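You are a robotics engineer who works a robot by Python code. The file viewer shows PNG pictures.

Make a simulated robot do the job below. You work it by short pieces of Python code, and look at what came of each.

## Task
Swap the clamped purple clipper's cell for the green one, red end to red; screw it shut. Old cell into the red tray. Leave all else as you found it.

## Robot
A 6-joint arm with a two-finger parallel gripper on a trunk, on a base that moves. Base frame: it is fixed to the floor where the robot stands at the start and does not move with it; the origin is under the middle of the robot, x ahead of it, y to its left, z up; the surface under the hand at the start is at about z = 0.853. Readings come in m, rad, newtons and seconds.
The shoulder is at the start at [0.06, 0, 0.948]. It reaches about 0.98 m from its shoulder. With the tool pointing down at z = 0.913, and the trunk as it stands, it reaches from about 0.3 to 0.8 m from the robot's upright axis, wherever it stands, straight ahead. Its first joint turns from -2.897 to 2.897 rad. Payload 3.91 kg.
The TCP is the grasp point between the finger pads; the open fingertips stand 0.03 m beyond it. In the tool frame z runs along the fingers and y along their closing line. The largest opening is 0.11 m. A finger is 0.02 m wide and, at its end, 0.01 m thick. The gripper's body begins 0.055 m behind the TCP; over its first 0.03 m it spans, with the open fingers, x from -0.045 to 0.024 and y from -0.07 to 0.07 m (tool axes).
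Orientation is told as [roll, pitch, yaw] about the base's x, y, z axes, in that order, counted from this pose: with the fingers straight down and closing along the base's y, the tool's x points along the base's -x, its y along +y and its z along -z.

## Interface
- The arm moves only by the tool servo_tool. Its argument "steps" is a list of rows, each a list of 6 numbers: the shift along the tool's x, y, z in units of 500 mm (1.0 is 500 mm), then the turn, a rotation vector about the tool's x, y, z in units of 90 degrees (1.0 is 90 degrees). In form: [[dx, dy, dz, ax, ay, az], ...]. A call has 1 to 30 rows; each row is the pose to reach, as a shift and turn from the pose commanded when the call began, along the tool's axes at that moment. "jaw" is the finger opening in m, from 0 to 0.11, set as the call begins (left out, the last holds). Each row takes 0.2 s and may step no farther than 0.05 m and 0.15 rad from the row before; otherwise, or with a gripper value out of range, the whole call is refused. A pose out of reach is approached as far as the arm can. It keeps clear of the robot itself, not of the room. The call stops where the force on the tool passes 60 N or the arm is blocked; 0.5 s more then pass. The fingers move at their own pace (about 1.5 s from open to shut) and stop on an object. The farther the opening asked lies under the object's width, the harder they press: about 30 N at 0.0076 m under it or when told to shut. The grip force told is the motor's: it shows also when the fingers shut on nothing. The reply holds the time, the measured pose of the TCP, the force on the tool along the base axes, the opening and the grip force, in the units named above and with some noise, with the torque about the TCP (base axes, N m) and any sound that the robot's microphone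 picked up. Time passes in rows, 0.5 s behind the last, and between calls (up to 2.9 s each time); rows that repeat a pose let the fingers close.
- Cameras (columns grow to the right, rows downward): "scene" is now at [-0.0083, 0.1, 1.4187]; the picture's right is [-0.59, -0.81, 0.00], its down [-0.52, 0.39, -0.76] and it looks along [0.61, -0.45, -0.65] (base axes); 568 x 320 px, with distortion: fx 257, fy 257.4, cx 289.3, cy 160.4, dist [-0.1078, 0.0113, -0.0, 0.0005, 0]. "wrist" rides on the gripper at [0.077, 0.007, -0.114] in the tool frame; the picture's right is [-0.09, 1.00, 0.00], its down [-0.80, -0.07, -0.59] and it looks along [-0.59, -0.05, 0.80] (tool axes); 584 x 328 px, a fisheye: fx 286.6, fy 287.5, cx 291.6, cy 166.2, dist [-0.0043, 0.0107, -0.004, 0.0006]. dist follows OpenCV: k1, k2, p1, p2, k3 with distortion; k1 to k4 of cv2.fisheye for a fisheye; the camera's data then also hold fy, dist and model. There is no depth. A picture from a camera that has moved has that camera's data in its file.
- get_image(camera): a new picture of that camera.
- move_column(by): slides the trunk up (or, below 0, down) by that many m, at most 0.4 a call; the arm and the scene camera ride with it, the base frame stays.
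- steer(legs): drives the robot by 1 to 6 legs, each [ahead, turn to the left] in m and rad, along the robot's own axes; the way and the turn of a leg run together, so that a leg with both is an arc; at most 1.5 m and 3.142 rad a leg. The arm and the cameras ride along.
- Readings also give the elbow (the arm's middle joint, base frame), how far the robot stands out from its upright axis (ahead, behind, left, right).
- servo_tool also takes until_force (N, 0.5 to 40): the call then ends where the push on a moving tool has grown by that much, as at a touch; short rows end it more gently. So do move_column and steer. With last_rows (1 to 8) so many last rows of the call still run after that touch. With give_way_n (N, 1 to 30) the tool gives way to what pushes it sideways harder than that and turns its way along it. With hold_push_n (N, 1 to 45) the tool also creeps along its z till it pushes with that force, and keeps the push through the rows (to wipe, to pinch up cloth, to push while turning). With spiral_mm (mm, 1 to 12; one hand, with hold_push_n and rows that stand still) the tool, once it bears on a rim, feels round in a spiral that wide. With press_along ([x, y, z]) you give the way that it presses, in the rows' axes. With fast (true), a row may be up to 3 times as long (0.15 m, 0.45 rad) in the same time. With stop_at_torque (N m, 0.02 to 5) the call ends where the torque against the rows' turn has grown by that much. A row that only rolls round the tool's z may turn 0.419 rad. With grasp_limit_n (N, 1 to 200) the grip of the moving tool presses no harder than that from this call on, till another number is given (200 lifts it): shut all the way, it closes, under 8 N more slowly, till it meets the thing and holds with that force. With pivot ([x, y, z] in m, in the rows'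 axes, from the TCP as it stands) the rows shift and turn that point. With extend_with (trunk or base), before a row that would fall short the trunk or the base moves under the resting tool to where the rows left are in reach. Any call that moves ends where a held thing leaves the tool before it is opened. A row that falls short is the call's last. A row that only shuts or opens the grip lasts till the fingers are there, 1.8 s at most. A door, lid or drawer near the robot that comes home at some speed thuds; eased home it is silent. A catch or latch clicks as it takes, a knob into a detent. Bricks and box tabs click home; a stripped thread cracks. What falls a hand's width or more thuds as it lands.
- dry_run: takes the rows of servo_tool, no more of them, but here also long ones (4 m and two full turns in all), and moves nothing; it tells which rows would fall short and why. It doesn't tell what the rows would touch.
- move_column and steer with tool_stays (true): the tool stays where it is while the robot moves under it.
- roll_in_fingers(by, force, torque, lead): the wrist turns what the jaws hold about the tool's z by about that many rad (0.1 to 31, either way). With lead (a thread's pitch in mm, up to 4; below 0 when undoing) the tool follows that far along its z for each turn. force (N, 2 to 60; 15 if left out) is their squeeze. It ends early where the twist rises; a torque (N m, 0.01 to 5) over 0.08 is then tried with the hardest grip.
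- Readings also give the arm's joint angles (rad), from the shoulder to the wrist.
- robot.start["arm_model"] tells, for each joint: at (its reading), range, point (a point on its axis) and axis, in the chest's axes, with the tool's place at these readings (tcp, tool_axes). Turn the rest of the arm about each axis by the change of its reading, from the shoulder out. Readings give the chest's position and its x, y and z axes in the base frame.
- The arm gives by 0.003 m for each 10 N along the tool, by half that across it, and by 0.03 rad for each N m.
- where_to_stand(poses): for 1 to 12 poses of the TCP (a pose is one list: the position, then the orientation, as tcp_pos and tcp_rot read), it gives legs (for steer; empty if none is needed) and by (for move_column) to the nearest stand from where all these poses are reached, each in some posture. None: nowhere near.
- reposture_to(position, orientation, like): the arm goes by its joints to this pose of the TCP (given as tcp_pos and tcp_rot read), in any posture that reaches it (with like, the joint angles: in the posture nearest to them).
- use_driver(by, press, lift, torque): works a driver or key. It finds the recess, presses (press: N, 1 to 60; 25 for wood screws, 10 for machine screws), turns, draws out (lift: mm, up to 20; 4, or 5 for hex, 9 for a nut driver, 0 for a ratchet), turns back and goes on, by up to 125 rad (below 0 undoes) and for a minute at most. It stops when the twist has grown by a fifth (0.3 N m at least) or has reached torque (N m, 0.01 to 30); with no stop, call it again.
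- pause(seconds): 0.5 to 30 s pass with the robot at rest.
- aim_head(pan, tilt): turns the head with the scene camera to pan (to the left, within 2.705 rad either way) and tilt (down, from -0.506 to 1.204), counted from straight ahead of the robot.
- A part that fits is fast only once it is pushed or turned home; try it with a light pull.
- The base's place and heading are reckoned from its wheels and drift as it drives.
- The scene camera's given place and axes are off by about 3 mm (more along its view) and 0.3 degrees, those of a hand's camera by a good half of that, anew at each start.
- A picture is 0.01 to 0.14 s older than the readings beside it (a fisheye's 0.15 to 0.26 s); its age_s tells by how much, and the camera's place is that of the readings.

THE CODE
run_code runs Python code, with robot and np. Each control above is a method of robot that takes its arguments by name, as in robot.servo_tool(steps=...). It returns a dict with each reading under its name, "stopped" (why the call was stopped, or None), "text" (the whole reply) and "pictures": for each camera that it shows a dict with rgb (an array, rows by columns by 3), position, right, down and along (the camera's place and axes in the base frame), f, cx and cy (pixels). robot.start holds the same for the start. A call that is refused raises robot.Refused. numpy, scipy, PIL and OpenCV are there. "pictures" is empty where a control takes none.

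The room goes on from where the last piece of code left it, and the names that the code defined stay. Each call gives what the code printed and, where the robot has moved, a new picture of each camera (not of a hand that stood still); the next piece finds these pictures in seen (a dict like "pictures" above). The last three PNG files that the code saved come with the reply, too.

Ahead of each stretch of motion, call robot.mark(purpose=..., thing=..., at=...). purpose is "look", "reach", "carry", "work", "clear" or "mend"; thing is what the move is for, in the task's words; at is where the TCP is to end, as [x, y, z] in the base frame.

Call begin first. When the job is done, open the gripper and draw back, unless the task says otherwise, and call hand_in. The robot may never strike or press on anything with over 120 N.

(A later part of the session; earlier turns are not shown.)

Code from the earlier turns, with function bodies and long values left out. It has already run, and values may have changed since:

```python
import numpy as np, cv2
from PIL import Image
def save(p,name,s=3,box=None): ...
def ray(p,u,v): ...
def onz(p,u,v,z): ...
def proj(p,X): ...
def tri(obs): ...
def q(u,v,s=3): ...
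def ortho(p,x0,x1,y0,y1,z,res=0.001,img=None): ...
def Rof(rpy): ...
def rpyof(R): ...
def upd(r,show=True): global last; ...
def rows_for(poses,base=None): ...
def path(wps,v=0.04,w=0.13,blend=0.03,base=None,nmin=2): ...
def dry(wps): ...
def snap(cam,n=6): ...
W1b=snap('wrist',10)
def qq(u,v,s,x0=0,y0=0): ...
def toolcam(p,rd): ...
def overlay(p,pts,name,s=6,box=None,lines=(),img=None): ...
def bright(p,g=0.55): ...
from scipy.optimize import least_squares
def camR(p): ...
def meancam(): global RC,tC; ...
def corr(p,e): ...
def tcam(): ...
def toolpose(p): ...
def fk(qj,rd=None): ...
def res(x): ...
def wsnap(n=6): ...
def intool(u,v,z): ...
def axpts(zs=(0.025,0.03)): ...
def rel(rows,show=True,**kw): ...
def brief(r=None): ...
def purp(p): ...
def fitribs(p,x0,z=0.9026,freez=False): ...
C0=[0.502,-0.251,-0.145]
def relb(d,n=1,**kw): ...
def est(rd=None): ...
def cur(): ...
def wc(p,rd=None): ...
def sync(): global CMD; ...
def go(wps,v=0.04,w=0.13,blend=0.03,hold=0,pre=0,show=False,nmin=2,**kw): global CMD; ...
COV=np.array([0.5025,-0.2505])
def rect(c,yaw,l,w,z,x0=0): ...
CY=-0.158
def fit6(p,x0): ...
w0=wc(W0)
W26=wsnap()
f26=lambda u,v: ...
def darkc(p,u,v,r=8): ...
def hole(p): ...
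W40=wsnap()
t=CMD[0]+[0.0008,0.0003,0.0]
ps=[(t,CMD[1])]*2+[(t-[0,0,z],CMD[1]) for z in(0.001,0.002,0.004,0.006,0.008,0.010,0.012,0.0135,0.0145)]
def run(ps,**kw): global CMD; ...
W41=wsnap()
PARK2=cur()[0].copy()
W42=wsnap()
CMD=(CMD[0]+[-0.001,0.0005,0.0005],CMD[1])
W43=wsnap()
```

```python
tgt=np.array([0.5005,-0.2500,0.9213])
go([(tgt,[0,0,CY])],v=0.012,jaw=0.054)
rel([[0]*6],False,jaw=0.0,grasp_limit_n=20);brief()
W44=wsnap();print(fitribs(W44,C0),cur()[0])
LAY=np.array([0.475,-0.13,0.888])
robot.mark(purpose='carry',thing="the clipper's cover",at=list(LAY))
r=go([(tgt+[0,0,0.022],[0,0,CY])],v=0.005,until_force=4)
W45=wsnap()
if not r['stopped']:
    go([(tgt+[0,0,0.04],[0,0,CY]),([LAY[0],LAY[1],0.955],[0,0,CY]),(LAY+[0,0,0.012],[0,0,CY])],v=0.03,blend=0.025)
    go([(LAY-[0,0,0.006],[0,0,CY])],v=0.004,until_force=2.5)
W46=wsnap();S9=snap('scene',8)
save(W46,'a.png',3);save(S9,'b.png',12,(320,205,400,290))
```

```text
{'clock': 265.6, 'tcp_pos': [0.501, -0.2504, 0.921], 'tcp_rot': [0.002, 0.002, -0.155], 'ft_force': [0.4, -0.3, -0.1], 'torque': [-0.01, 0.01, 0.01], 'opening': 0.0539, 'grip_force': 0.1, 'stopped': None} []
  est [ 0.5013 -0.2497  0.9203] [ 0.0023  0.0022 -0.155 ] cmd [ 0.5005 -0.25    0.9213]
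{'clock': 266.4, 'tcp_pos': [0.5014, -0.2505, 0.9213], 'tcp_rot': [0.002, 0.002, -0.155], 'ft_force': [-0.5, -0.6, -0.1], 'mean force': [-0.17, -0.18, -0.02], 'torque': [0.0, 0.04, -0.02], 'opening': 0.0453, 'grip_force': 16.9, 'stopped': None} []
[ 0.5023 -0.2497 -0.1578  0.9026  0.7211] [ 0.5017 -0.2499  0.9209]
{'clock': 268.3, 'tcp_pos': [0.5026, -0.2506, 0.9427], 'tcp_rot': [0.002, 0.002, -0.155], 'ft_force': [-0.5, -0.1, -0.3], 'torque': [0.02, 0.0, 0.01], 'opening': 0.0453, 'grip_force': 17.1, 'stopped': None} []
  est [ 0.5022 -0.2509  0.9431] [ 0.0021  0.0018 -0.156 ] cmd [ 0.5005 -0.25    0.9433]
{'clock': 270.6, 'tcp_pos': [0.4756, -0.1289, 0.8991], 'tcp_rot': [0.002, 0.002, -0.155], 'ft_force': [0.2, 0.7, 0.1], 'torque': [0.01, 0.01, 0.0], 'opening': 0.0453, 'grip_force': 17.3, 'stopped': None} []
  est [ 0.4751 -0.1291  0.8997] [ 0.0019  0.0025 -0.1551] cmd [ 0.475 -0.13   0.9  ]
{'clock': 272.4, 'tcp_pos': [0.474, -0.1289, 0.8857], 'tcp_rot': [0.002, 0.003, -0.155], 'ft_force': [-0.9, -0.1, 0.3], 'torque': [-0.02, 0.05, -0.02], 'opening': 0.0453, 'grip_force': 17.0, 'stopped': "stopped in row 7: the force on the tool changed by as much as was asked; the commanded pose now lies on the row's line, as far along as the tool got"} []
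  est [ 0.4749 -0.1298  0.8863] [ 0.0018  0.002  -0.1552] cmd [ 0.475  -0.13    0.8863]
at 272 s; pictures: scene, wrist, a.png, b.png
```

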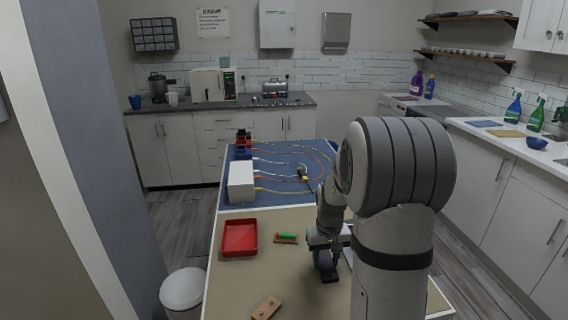

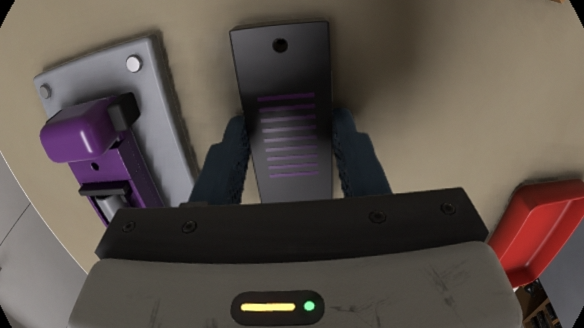

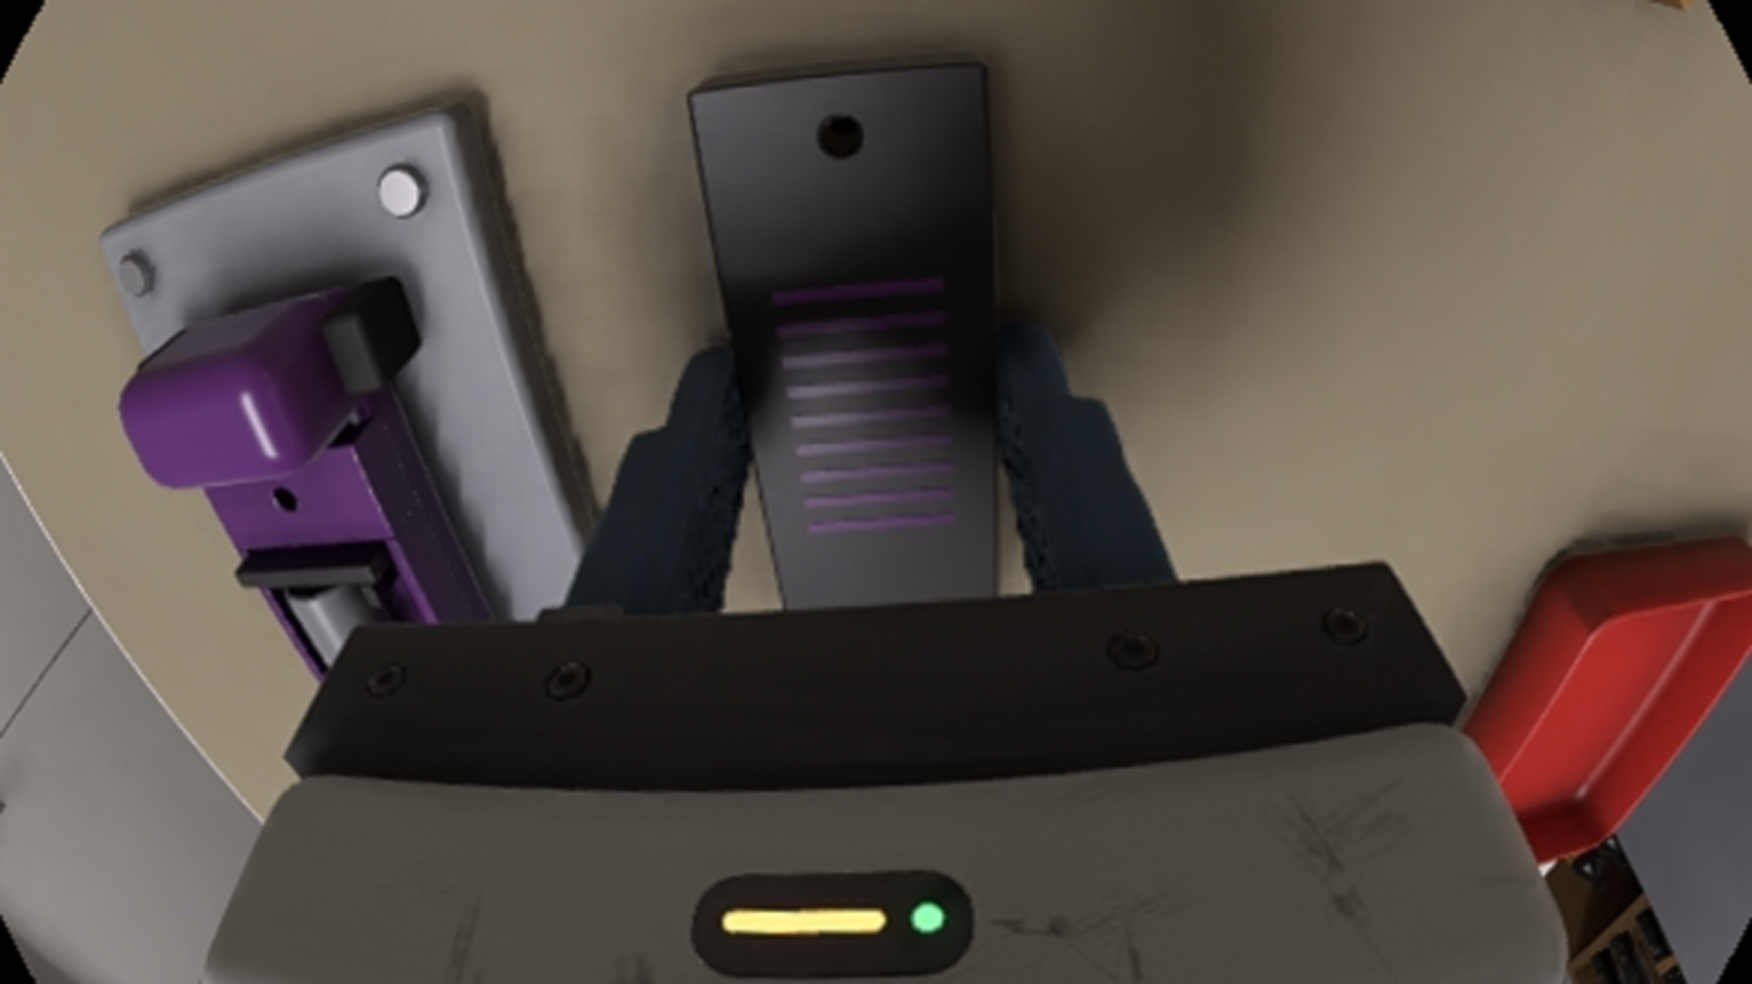

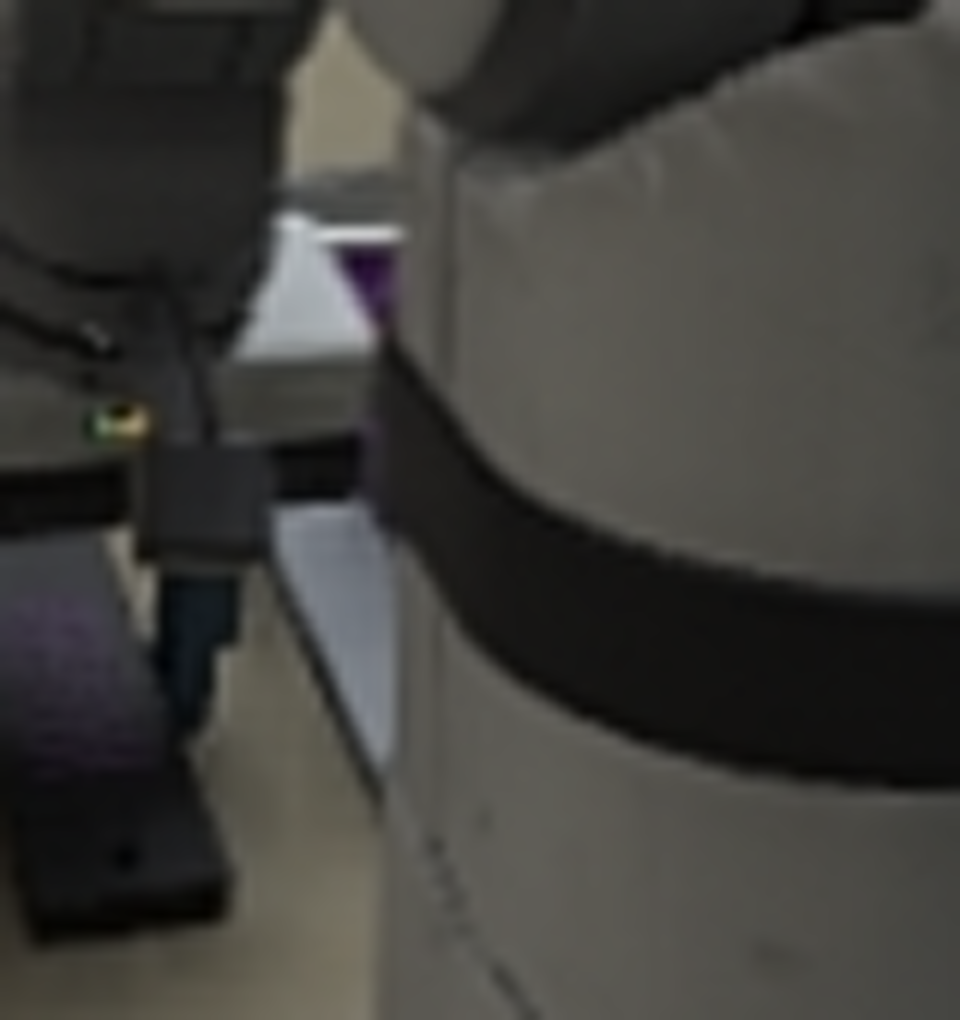

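```python
LAYP=cur()[0].copy()
robot.mark(purpose='clear',thing="the clipper's cover",at=list(LAYP+[0,0,0.05]))
rel([[0]*6],False,jaw=0.058);brief()
W47=wsnap();COVLAY=fitribs(W47,[0.4755,-0.1298,-0.156],z=0.868);print(COVLAY)
robot.mark(purpose='reach',thing="the old cell",at=[0.5022,-0.2503,0.91])
go([(CMD[0]+[0,0,0.065],[0,0,CY]),([0.5022,-0.2503,0.96],[0,0,CY]),([0.5022,-0.2503,0.945],[0,0,CY])],v=0.03,blend=0.025,hold=1)
W48=wsnap()
save(bright(W48,0.7),'a.png',7,(215,10,365,210))
```

```text
{'clock': 273.2, 'tcp_pos': [0.4741, -0.1288, 0.8854], 'tcp_rot': [0.002, 0.003, -0.155], 'ft_force': [0.2, 0.1, 0.0], 'mean force': [-0.04, -0.51, 0.39], 'torque': [0.03, 0.01, -0.01], 'opening': 0.0582, 'grip_force': 0.0, 'stopped': None} []
[ 0.4752 -0.1293 -0.158   0.868   0.7553]
{'clock': 275.4, 'tcp_pos': [0.501, -0.2492, 0.9457], 'tcp_rot': [0.004, 0.003, -0.155], 'ft_force': [-0.7, 0.5, -0.4], 'torque': [-0.04, -0.02, 0.01], 'opening': 0.0582, 'grip_force': 0.1, 'stopped': None} []
  est [ 0.5012 -0.2494  0.9449] [ 0.0035  0.0032 -0.1555] cmd [ 0.5022 -0.2503  0.945 ]
at 275 s; pictures: scene, wrist, a.png
```

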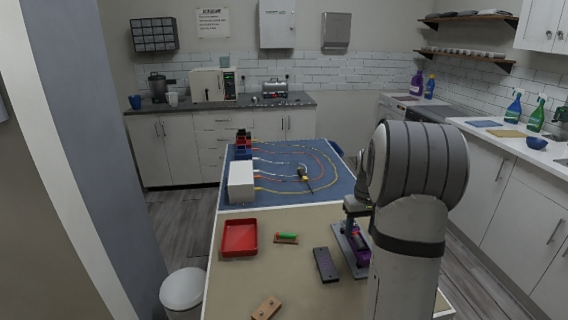

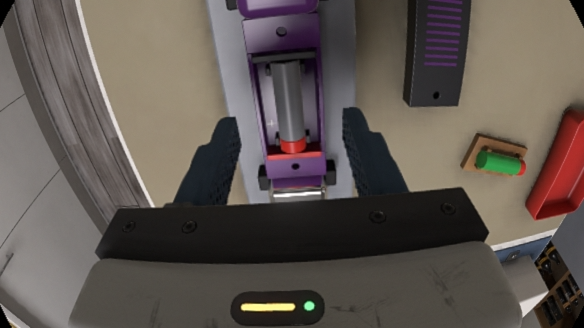

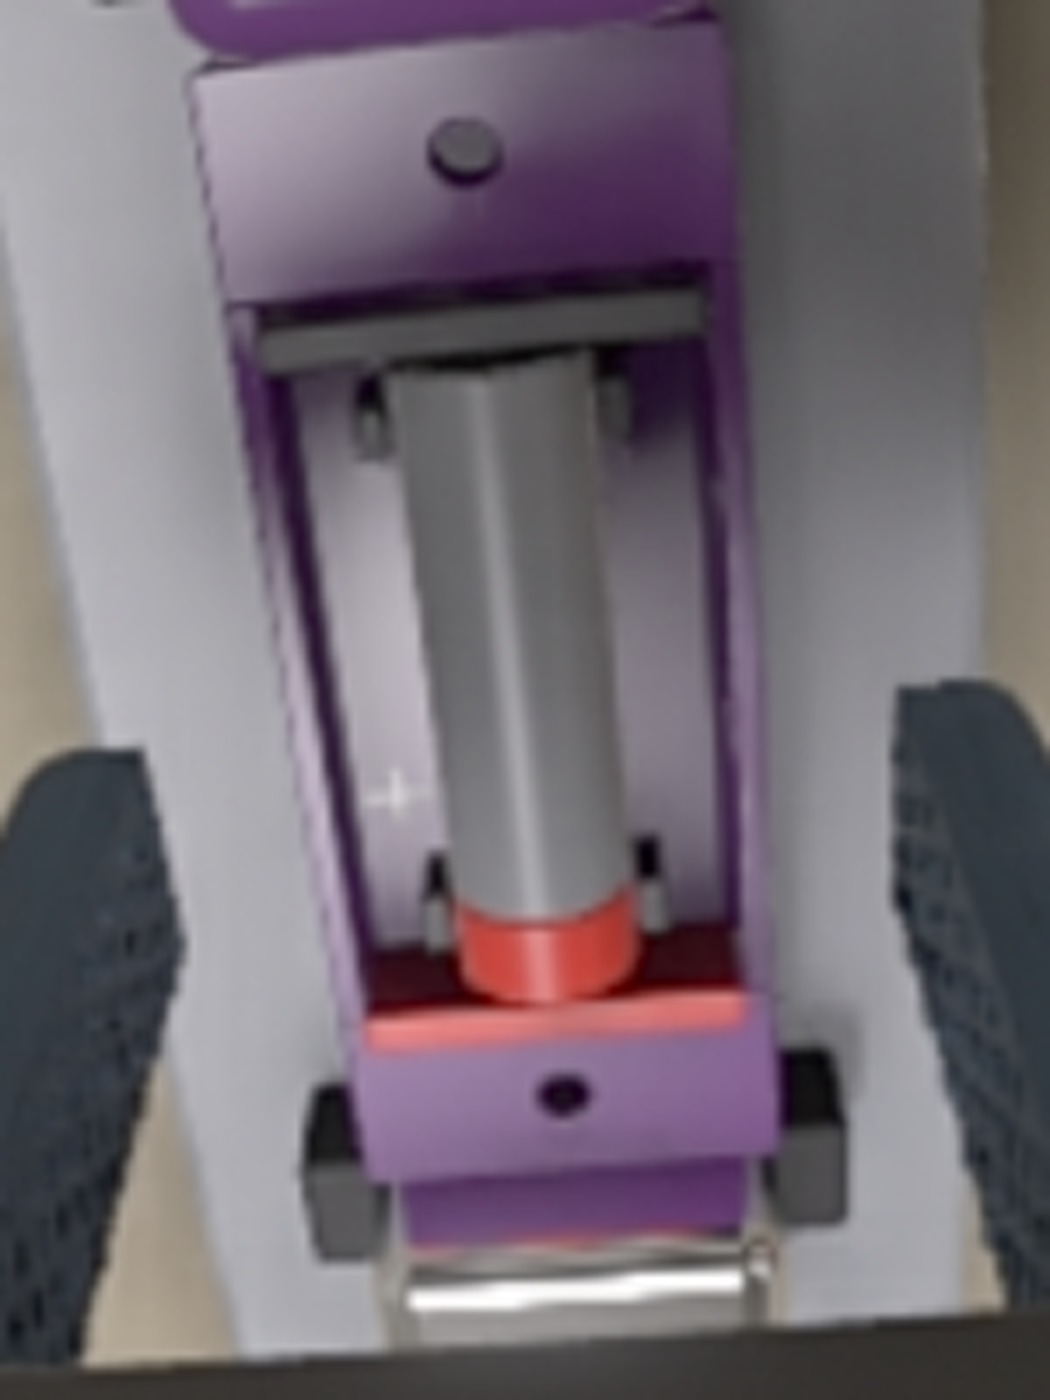

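```python
f48=lambda u,v:qq(u,v,7,215,10)
print('near hole',tri([(W48,*f48(465,152)),(W46,*q(285,499))]))
print('blackwall top corner left(+y) near',tri([(W48,*f48(708,287)),(W46,*q(370,565))]))
print('blackwall top corner right far',tri([(W48,*f48(262,372)),(W46,*q(243,586))]))
print('body corner',tri([(W48,*f48(722,20)),(W46,*q(354,446))]))
print('body seam',tri([(W48,*f48(738,260)),(W46,*q(398,541))]))
ZT=0.887
hn=onz(W48,*f48(465,152),ZT);hf=onz(W48,*f48(563,1096),ZT);print(hn,hf,np.linalg.norm(hf-hn),np.arctan2(*(hf-hn)[[1,0]]),(hn+hf)/2)
BC=(hn+hf)/2;BY=np.arctan2(*(hf-hn)[[1,0]])
def cyl(c,yaw,r,l,st=(-.5,.5)):
    u=np.array([np.cos(yaw),np.sin(yaw),0]);v=np.array([-np.sin(yaw),np.cos(yaw),0]);t=np.linspace(0,2*np.pi,33)[:,None]
    return [np.array(c)+s*l*u+r*(np.cos(t)*v+np.sin(t)*np.array([0,0,1])) for s in st]
L=[rect(BC,BY,0.12,0.046,ZT),rect(BC,BY,0.068,0.04,ZT)]+cyl([BC[0],BC[1],0.886],BY,0.009,0.065)
overlay(W48,[],'a.png',7,(215,10,365,210),lines=L,img=bright(W48,0.7))
overlay(W46,[],'b.png',14,(60,135,170,235),lines=L,img=bright(W46,0.6))
S10=snap('scene',10);save(bright(S10,0.7),'c.png',18,(330,210,385,280))
```

```text
near hole (array([ 0.452 , -0.2421,  0.887 ]), [0.0002, 0.0002])
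blackwall top corner left(+y) near (array([ 0.4672, -0.225 ,  0.8932]), [0.0004, 0.0004])
blackwall top corner right far (array([ 0.4649, -0.263 ,  0.8936]), [0.0003, 0.0003])
body corner (array([ 0.4461, -0.2185,  0.8861]), [0.0005, 0.0005])
body seam (array([ 0.4674, -0.2216,  0.8864]), [0.0007, 0.0007])
[ 0.4518 -0.2422  0.887 ] [ 0.549  -0.2574  0.887 ] 0.09837149316071048 -0.15512617641490442 [ 0.5004 -0.2498  0.887 ]
at 275 s; pictures: a.png, b.png, c.png
```

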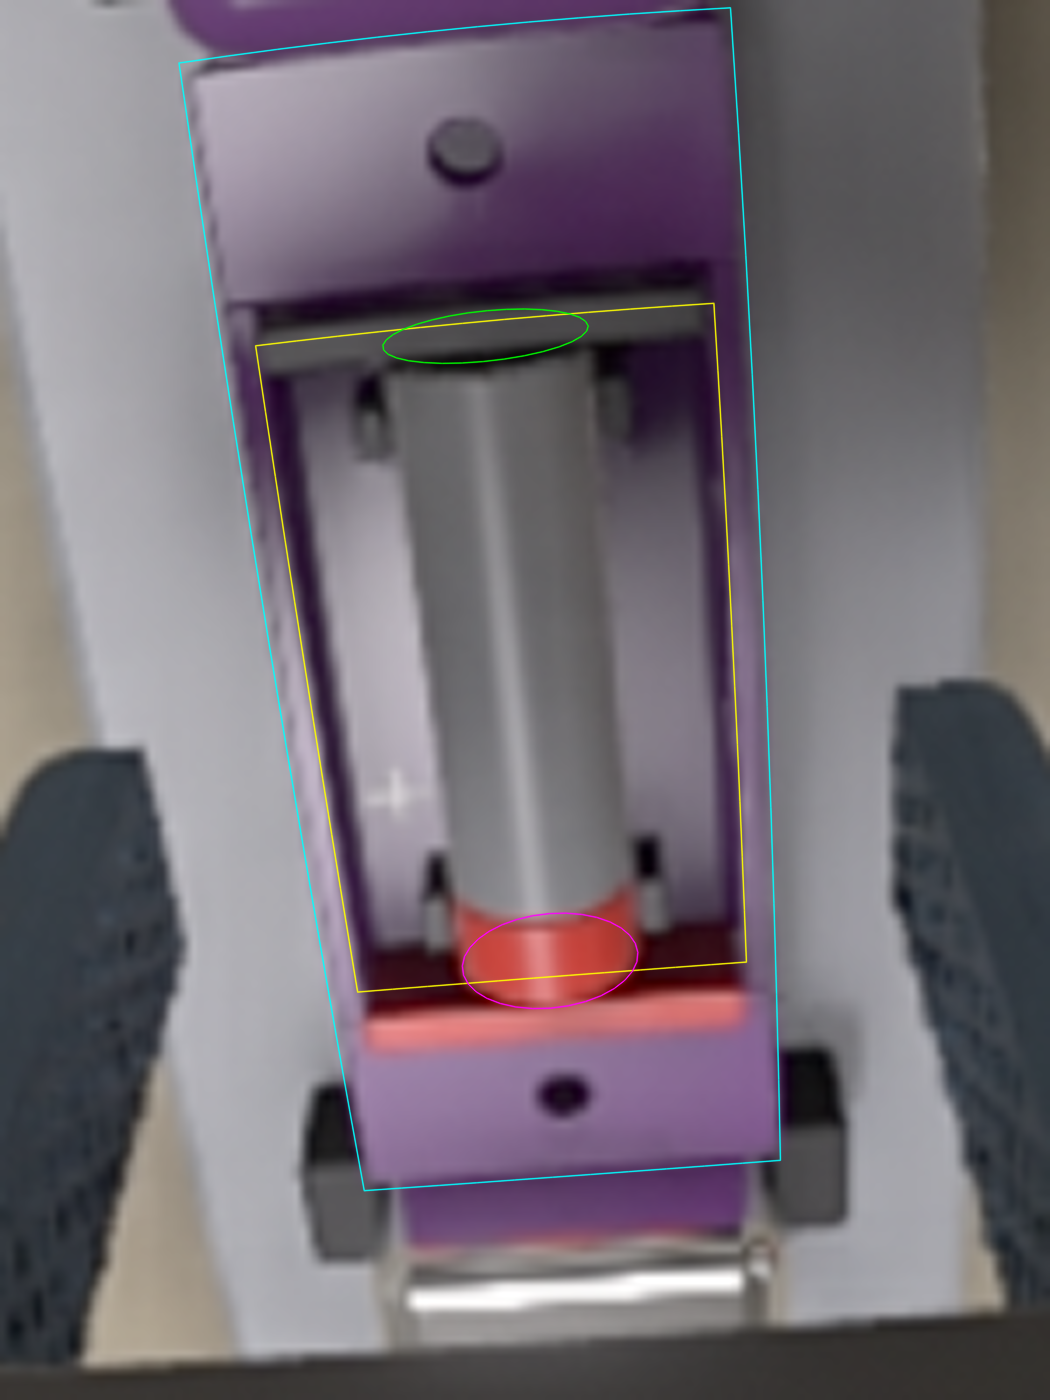

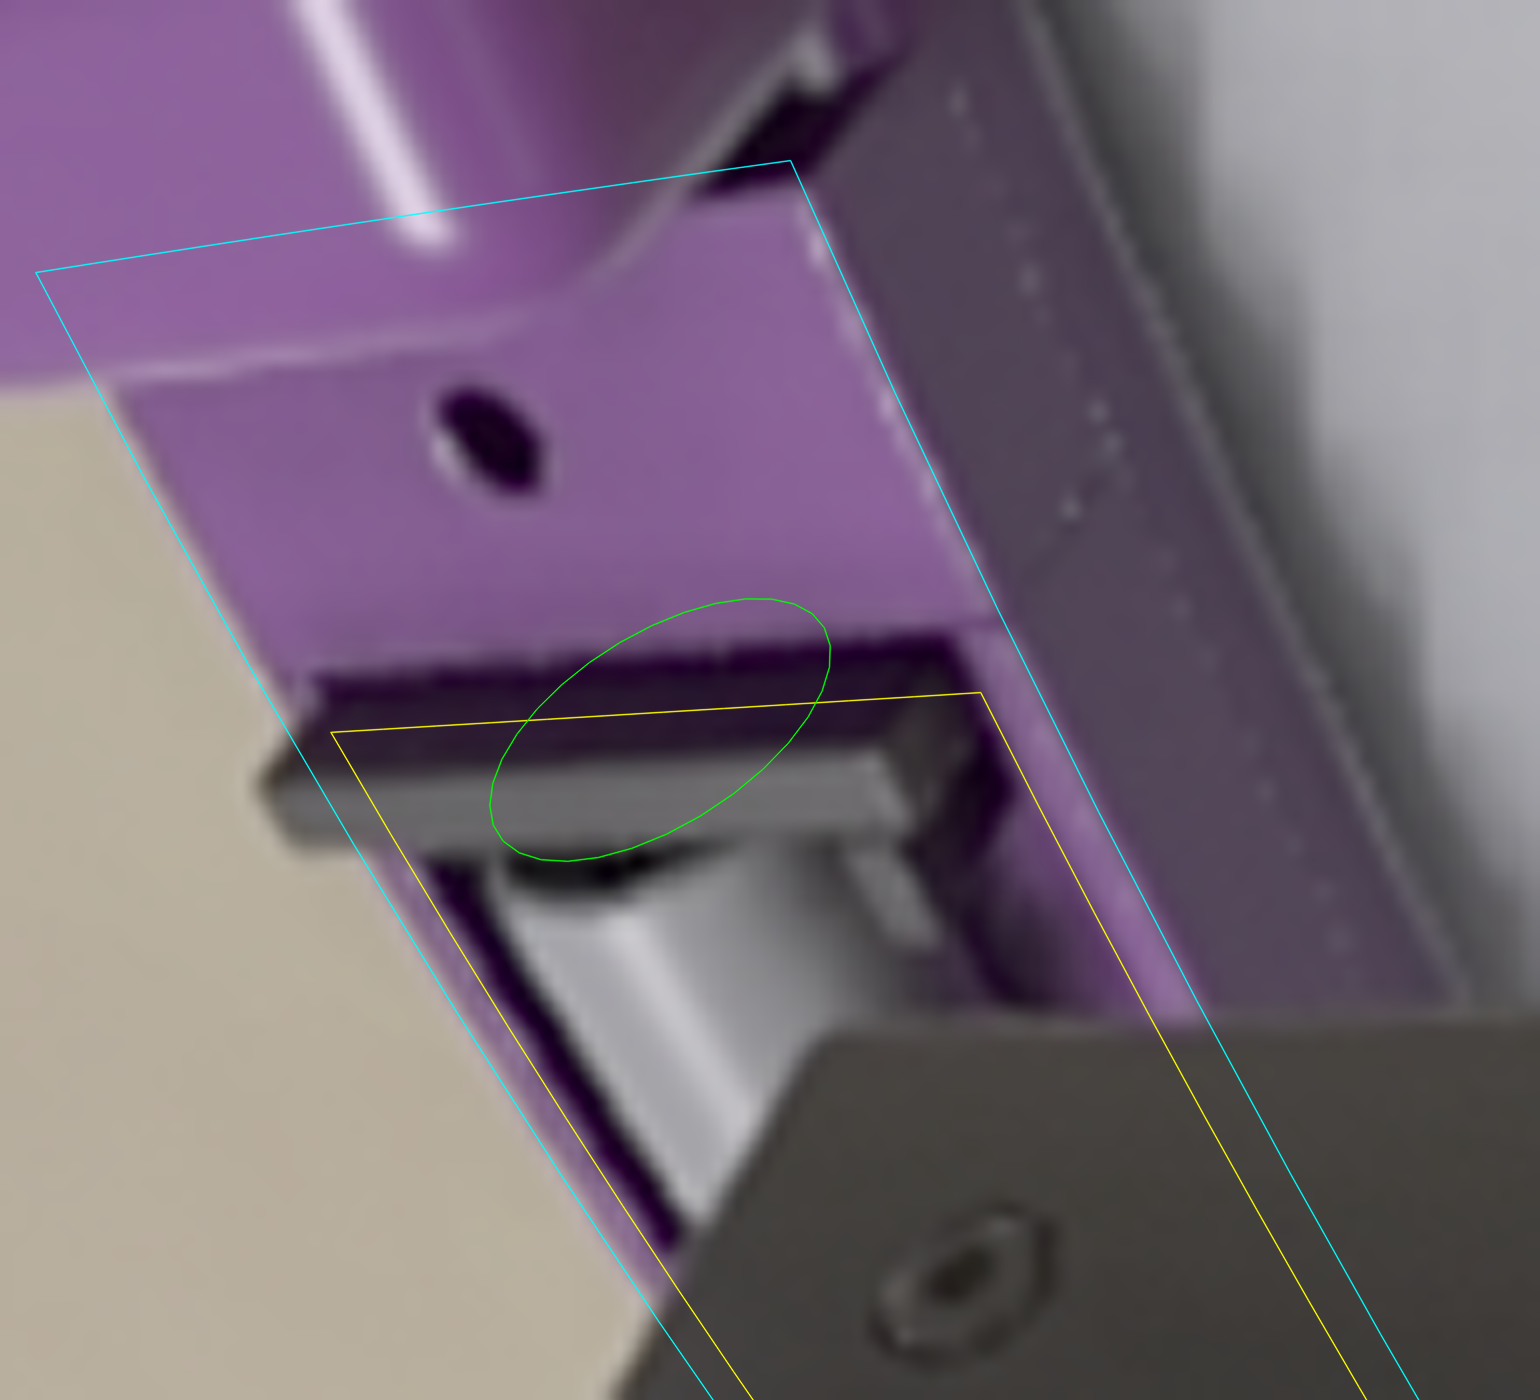

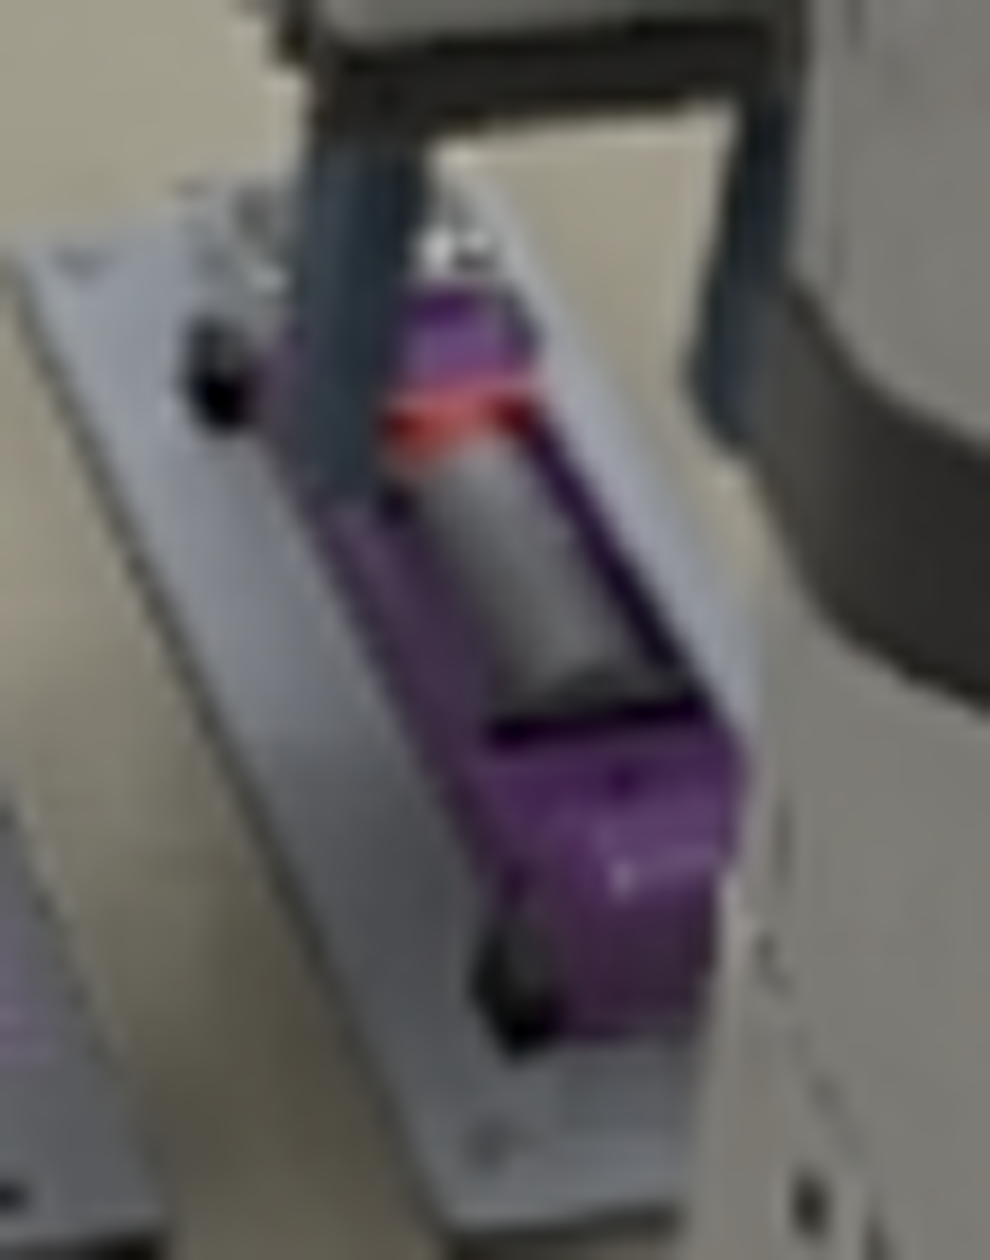

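```python
f46=lambda u,v:qq(u,v,14,60,135)
sil=[(W48,*f48(389,385)),(W48,*f48(452,890)),(W48,*f48(594,360)),(W48,*f48(635,885)),(W48,*f48(421,640)),(W48,*f48(616,620)),(W46,*f46(490,900)),(W46,*f46(700,1215)),(W46,*f46(590,1060))]
def silres(x,sil):
    c=np.array([x[0],x[1],x[2]]);u=np.array([np.cos(x[3]),np.sin(x[3]),0]);r=[]
    for p,a,b in sil:
        o,d=ray(p,a,b);n=np.cross(d,u);n/=np.linalg.norm(n);r.append(abs((o-c)@n)-x[4])
    return np.array(r)*1000
s=least_squares(lambda x:silres(np.r_[0.5015,x],sil),[-0.25,0.885,-0.155,0.009],x_scale=0.001);print(s.x,s.fun)
for n,a in[('wall inner near',(1142,1015)),('wall outer near',(1200,1010)),('wall inner far',(660,1245)),('wall outer far',(650,1275))]:
    for z in (0.885,0.8865):
        X=onz(W46,*f46(*a),z)-BC;print(n,z,round(-np.sin(BY)*X[0]+np.cos(BY)*X[1],4))
def orthoR(p,c,yaw,l,w,z,res=0.0001,img=None):
    a,b=np.meshgrid(np.arange(l/2,-l/2,-res),np.arange(w/2,-w/2,-res),indexing='ij')
    P=np.stack([c[0]+a*np.cos(yaw)-b*np.sin(yaw),c[1]+a*np.sin(yaw)+b*np.cos(yaw),0*a+z],-1).reshape(-1,3)
    uv=proj(p,P).astype(np.float32).reshape(*a.shape,2)
    return cv2.remap(p['rgb'] if img is None else img,uv[...,0],uv[...,1],cv2.INTER_CUBIC)
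Image.fromarray(orthoR(W48,BC,BY,0.13,0.06,0.885,img=bright(W48,.7))).save('a.png')
Image.fromarray(np.hstack([orthoR(p,[0.605,-0.055],1.2,0.1,0.06,0.872,0.00015,img=bright(p,.8)) for p in(w0,wc(W1b),W48,W26)])).save('b.png')
```

```text
[-0.2496  0.8885 -0.1554  0.009 ] [-0.0408  0.0748 -0.0234 -0.0407 -0.0327  0.0639  0.2155 -0.3434  0.1267]
wall inner near 0.885 0.0178
wall inner near 0.8865 0.0192
wall outer near 0.885 0.0212
wall outer near 0.8865 0.0225
wall inner far 0.885 -0.0216
wall inner far 0.8865 -0.0198
wall outer far 0.885 -0.0239
wall outer far 0.8865 -0.022
at 275 s; pictures: a.png, b.png
```

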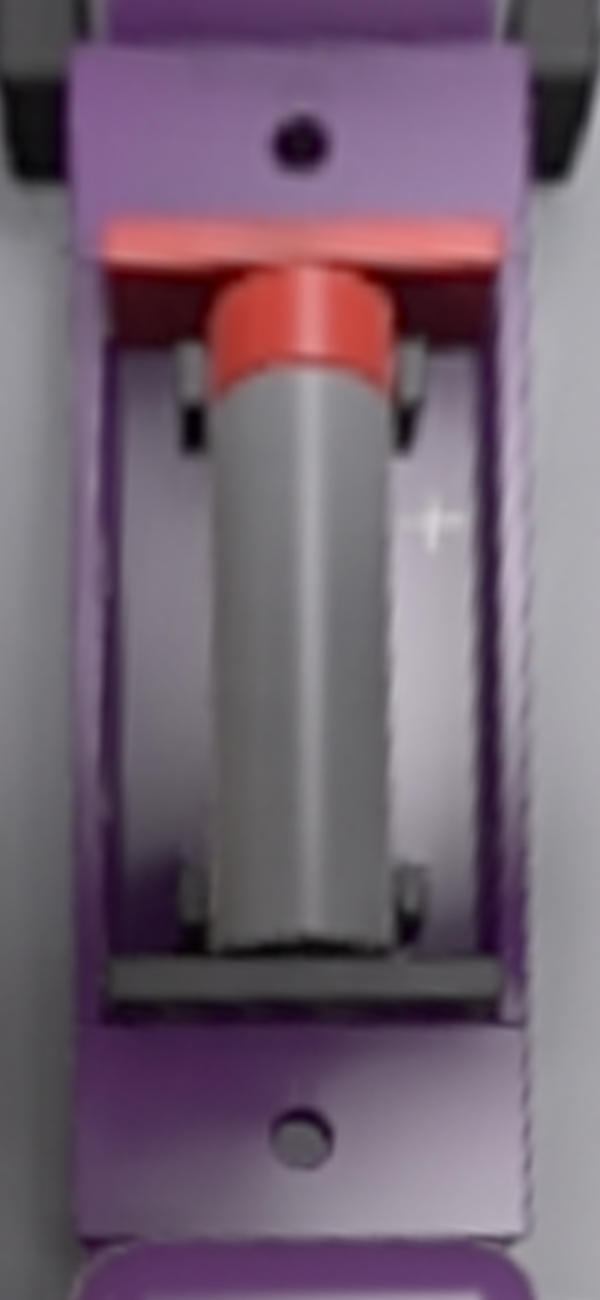

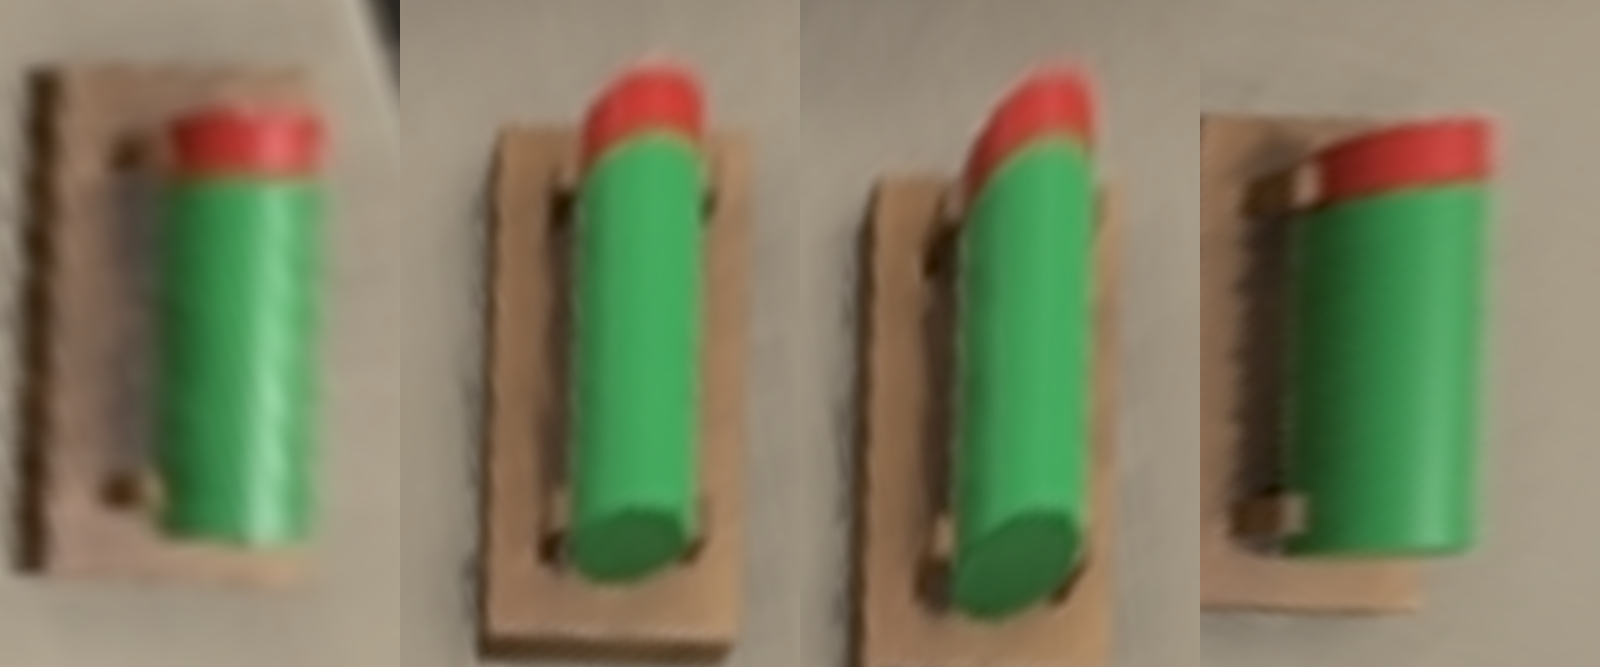

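```python
BAY=np.array([0.5018,-0.2501]);CY=-0.156
go([([BAY[0],BAY[1],0.921],[0,0,CY])],v=0.005,jaw=0.026)
go([([BAY[0],BAY[1],0.913],[0,0,CY])],v=0.002,until_force=2)
W49=wsnap()
overlay(W49,axpts((0.03,)),'a.png',7,(215,30,365,210),img=bright(W49,0.7))
Image.fromarray(orthoR(W49,BAY,BY,0.13,0.06,0.8865,img=bright(W49,.7))).save('b.png')
```

```text
{'clock': 277.4, 'tcp_pos': [0.5038, -0.2487, 0.9203], 'tcp_rot': [0.002, 0.003, -0.155], 'ft_force': [0.9, 0.9, 0.6], 'torque': [0.01, -0.02, 0.01], 'opening': 0.0252, 'grip_force': 0.0, 'stopped': None} []
  est [ 0.5038 -0.2489  0.9207] [ 0.0015  0.003  -0.154 ] cmd [ 0.5018 -0.2501  0.921 ]
{'clock': 278.9, 'tcp_pos': [0.5019, -0.249, 0.9169], 'tcp_rot': [0.002, 0.003, -0.155], 'ft_force': [0.2, 0.6, 1.1], 'torque': [-0.01, -0.01, -0.01], 'opening': 0.0252, 'grip_force': 0.0, 'stopped': "stopped in row 5: the force on the tool changed by as much as was asked; the commanded pose now lies on the row's line, as far along as the tool got"} []
  est [ 0.5021 -0.2491  0.9169] [ 0.0015  0.003  -0.154 ] cmd [ 0.5018 -0.2501  0.9169]
at 279 s; pictures: scene, wrist, a.png, b.png
```

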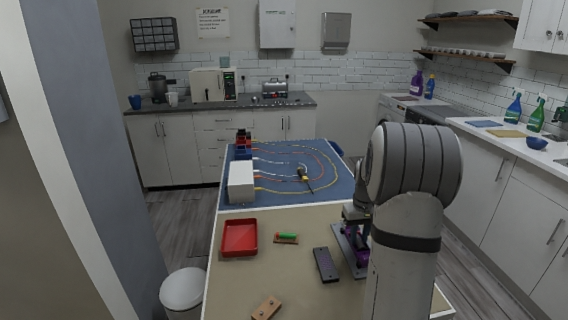

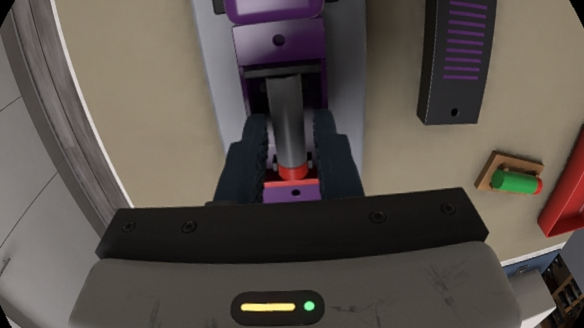

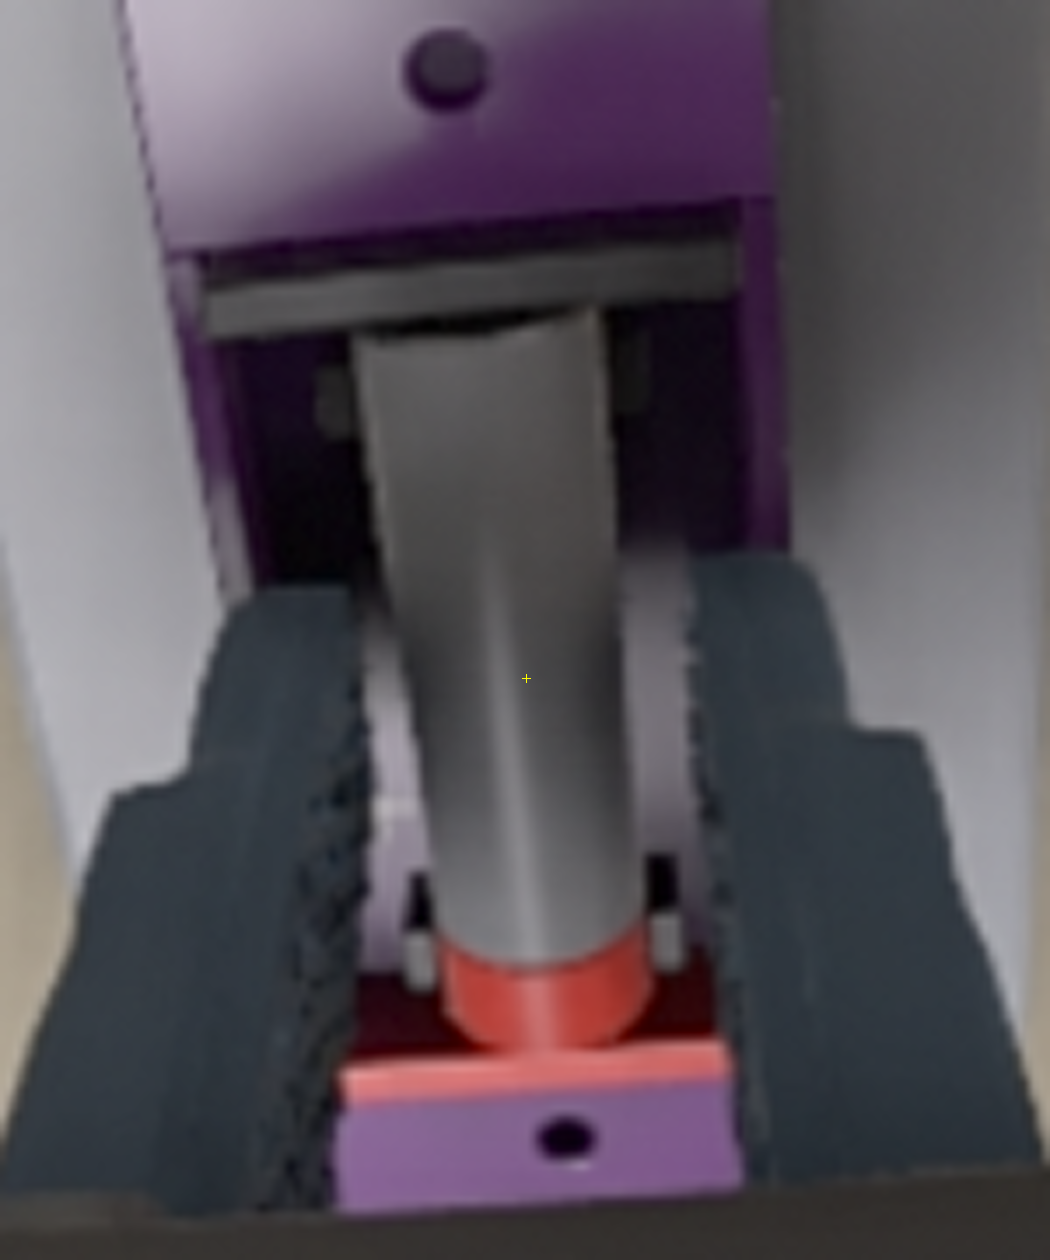

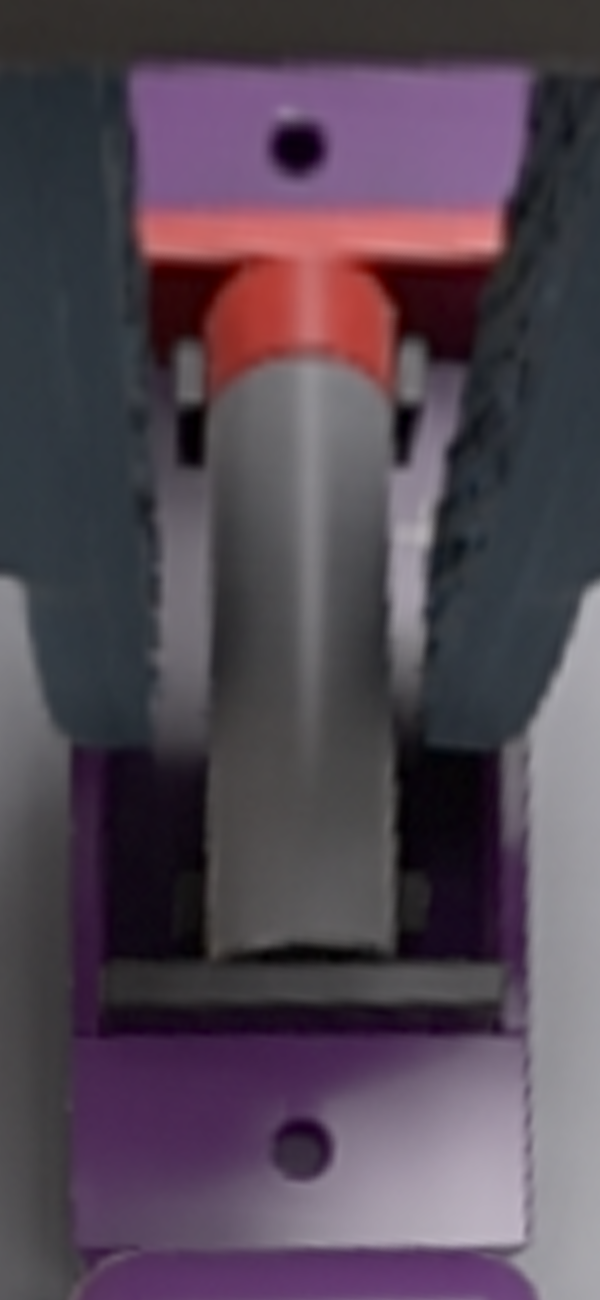

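```python
REFBAY=W49
go([([BAY[0],BAY[1]-0.0005,0.9173],[0,0,CY])],jaw=0.0192,nmin=1)
go([([BAY[0],BAY[1]-0.0005,0.9143],[0,0,CY])],v=0.002,until_force=2)
rel([[0]*6],False,jaw=0.0,grasp_limit_n=20);brief();print(cur()[0])
W50=wsnap();CELLGRIP=cur()
robot.mark(purpose='carry',thing="the old cell",at=[0.64,0.09,0.893])
r=go([(CMD[0]+[0,0,0.024],[0,0,CY])],v=0.005,until_force=10)
W51=wsnap()
Image.fromarray(np.hstack([overlay(p,[],None,5,(215,20,365,210),img=bright(p,.7)) for p in(W50,W51)])).save('a.png')
Image.fromarray(np.hstack([ortho(p,0.54,0.76,0.0,0.18,0.88,0.0003) for p in(S10,wc(W1b),w0)])).save('b.png')
print(tri([(wc(W1b),*q(1622,237)),(w0,*q(884,500))]))
```

```text
{'clock': 279.5, 'tcp_pos': [0.5028, -0.2499, 0.9169], 'tcp_rot': [0.002, 0.003, -0.155], 'ft_force': [-0.9, 0.2, -0.1], 'torque': [0.04, 0.0, 0.02], 'opening': 0.0193, 'grip_force': 0.7, 'stopped': None} []
  est [ 0.503  -0.2497  0.9163] [ 0.0019  0.004  -0.155 ] cmd [ 0.5018 -0.2506  0.9173]
{'clock': 280.7, 'tcp_pos': [0.5028, -0.2499, 0.9169], 'tcp_rot': [0.002, 0.003, -0.155], 'ft_force': [1.1, -1.6, 1.2], 'torque': [0.02, -0.04, -0.01], 'opening': 0.0192, 'grip_force': 0.2, 'stopped': "stopped in row 3: the force on the tool changed by as much as was asked; the commanded pose now lies on the row's line, as far along as the tool got"} []
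  est [ 0.5033 -0.2499  0.9163] [ 0.0015  0.003  -0.154 ] cmd [ 0.5018 -0.2506  0.9163]
{'clock': 281.4, 'tcp_pos': [0.5027, -0.25, 0.9168], 'tcp_rot': [0.001, 0.002, -0.155], 'ft_force': [2.8, -1.3, 0.9], 'mean force': [0.88, -1.32, 0.96], 'torque': [-0.06, 0.02, 0.06], 'opening': 0.0168, 'grip_force': 17.1, 'stopped': None} []
[ 0.5028 -0.2497  0.9169]
{'clock': 283.3, 'tcp_pos': [0.5015, -0.2509, 0.9417], 'tcp_rot': [0.001, 0.002, -0.155], 'ft_force': [0.2, 0.1, 0.0], 'torque': [0.0, 0.01, -0.02], 'opening': 0.0168, 'grip_force': 17.2, 'stopped': None} ['heard: pop']
  est [ 0.502  -0.2514  0.9409] [ 0.0007  0.0016 -0.1555] cmd [ 0.5018 -0.2506  0.9403]
(array([0.5697, 0.0435, 0.8811]), [0.0009, 0.0009])
at 283 s; pictures: scene, wrist, a.png, b.png
```

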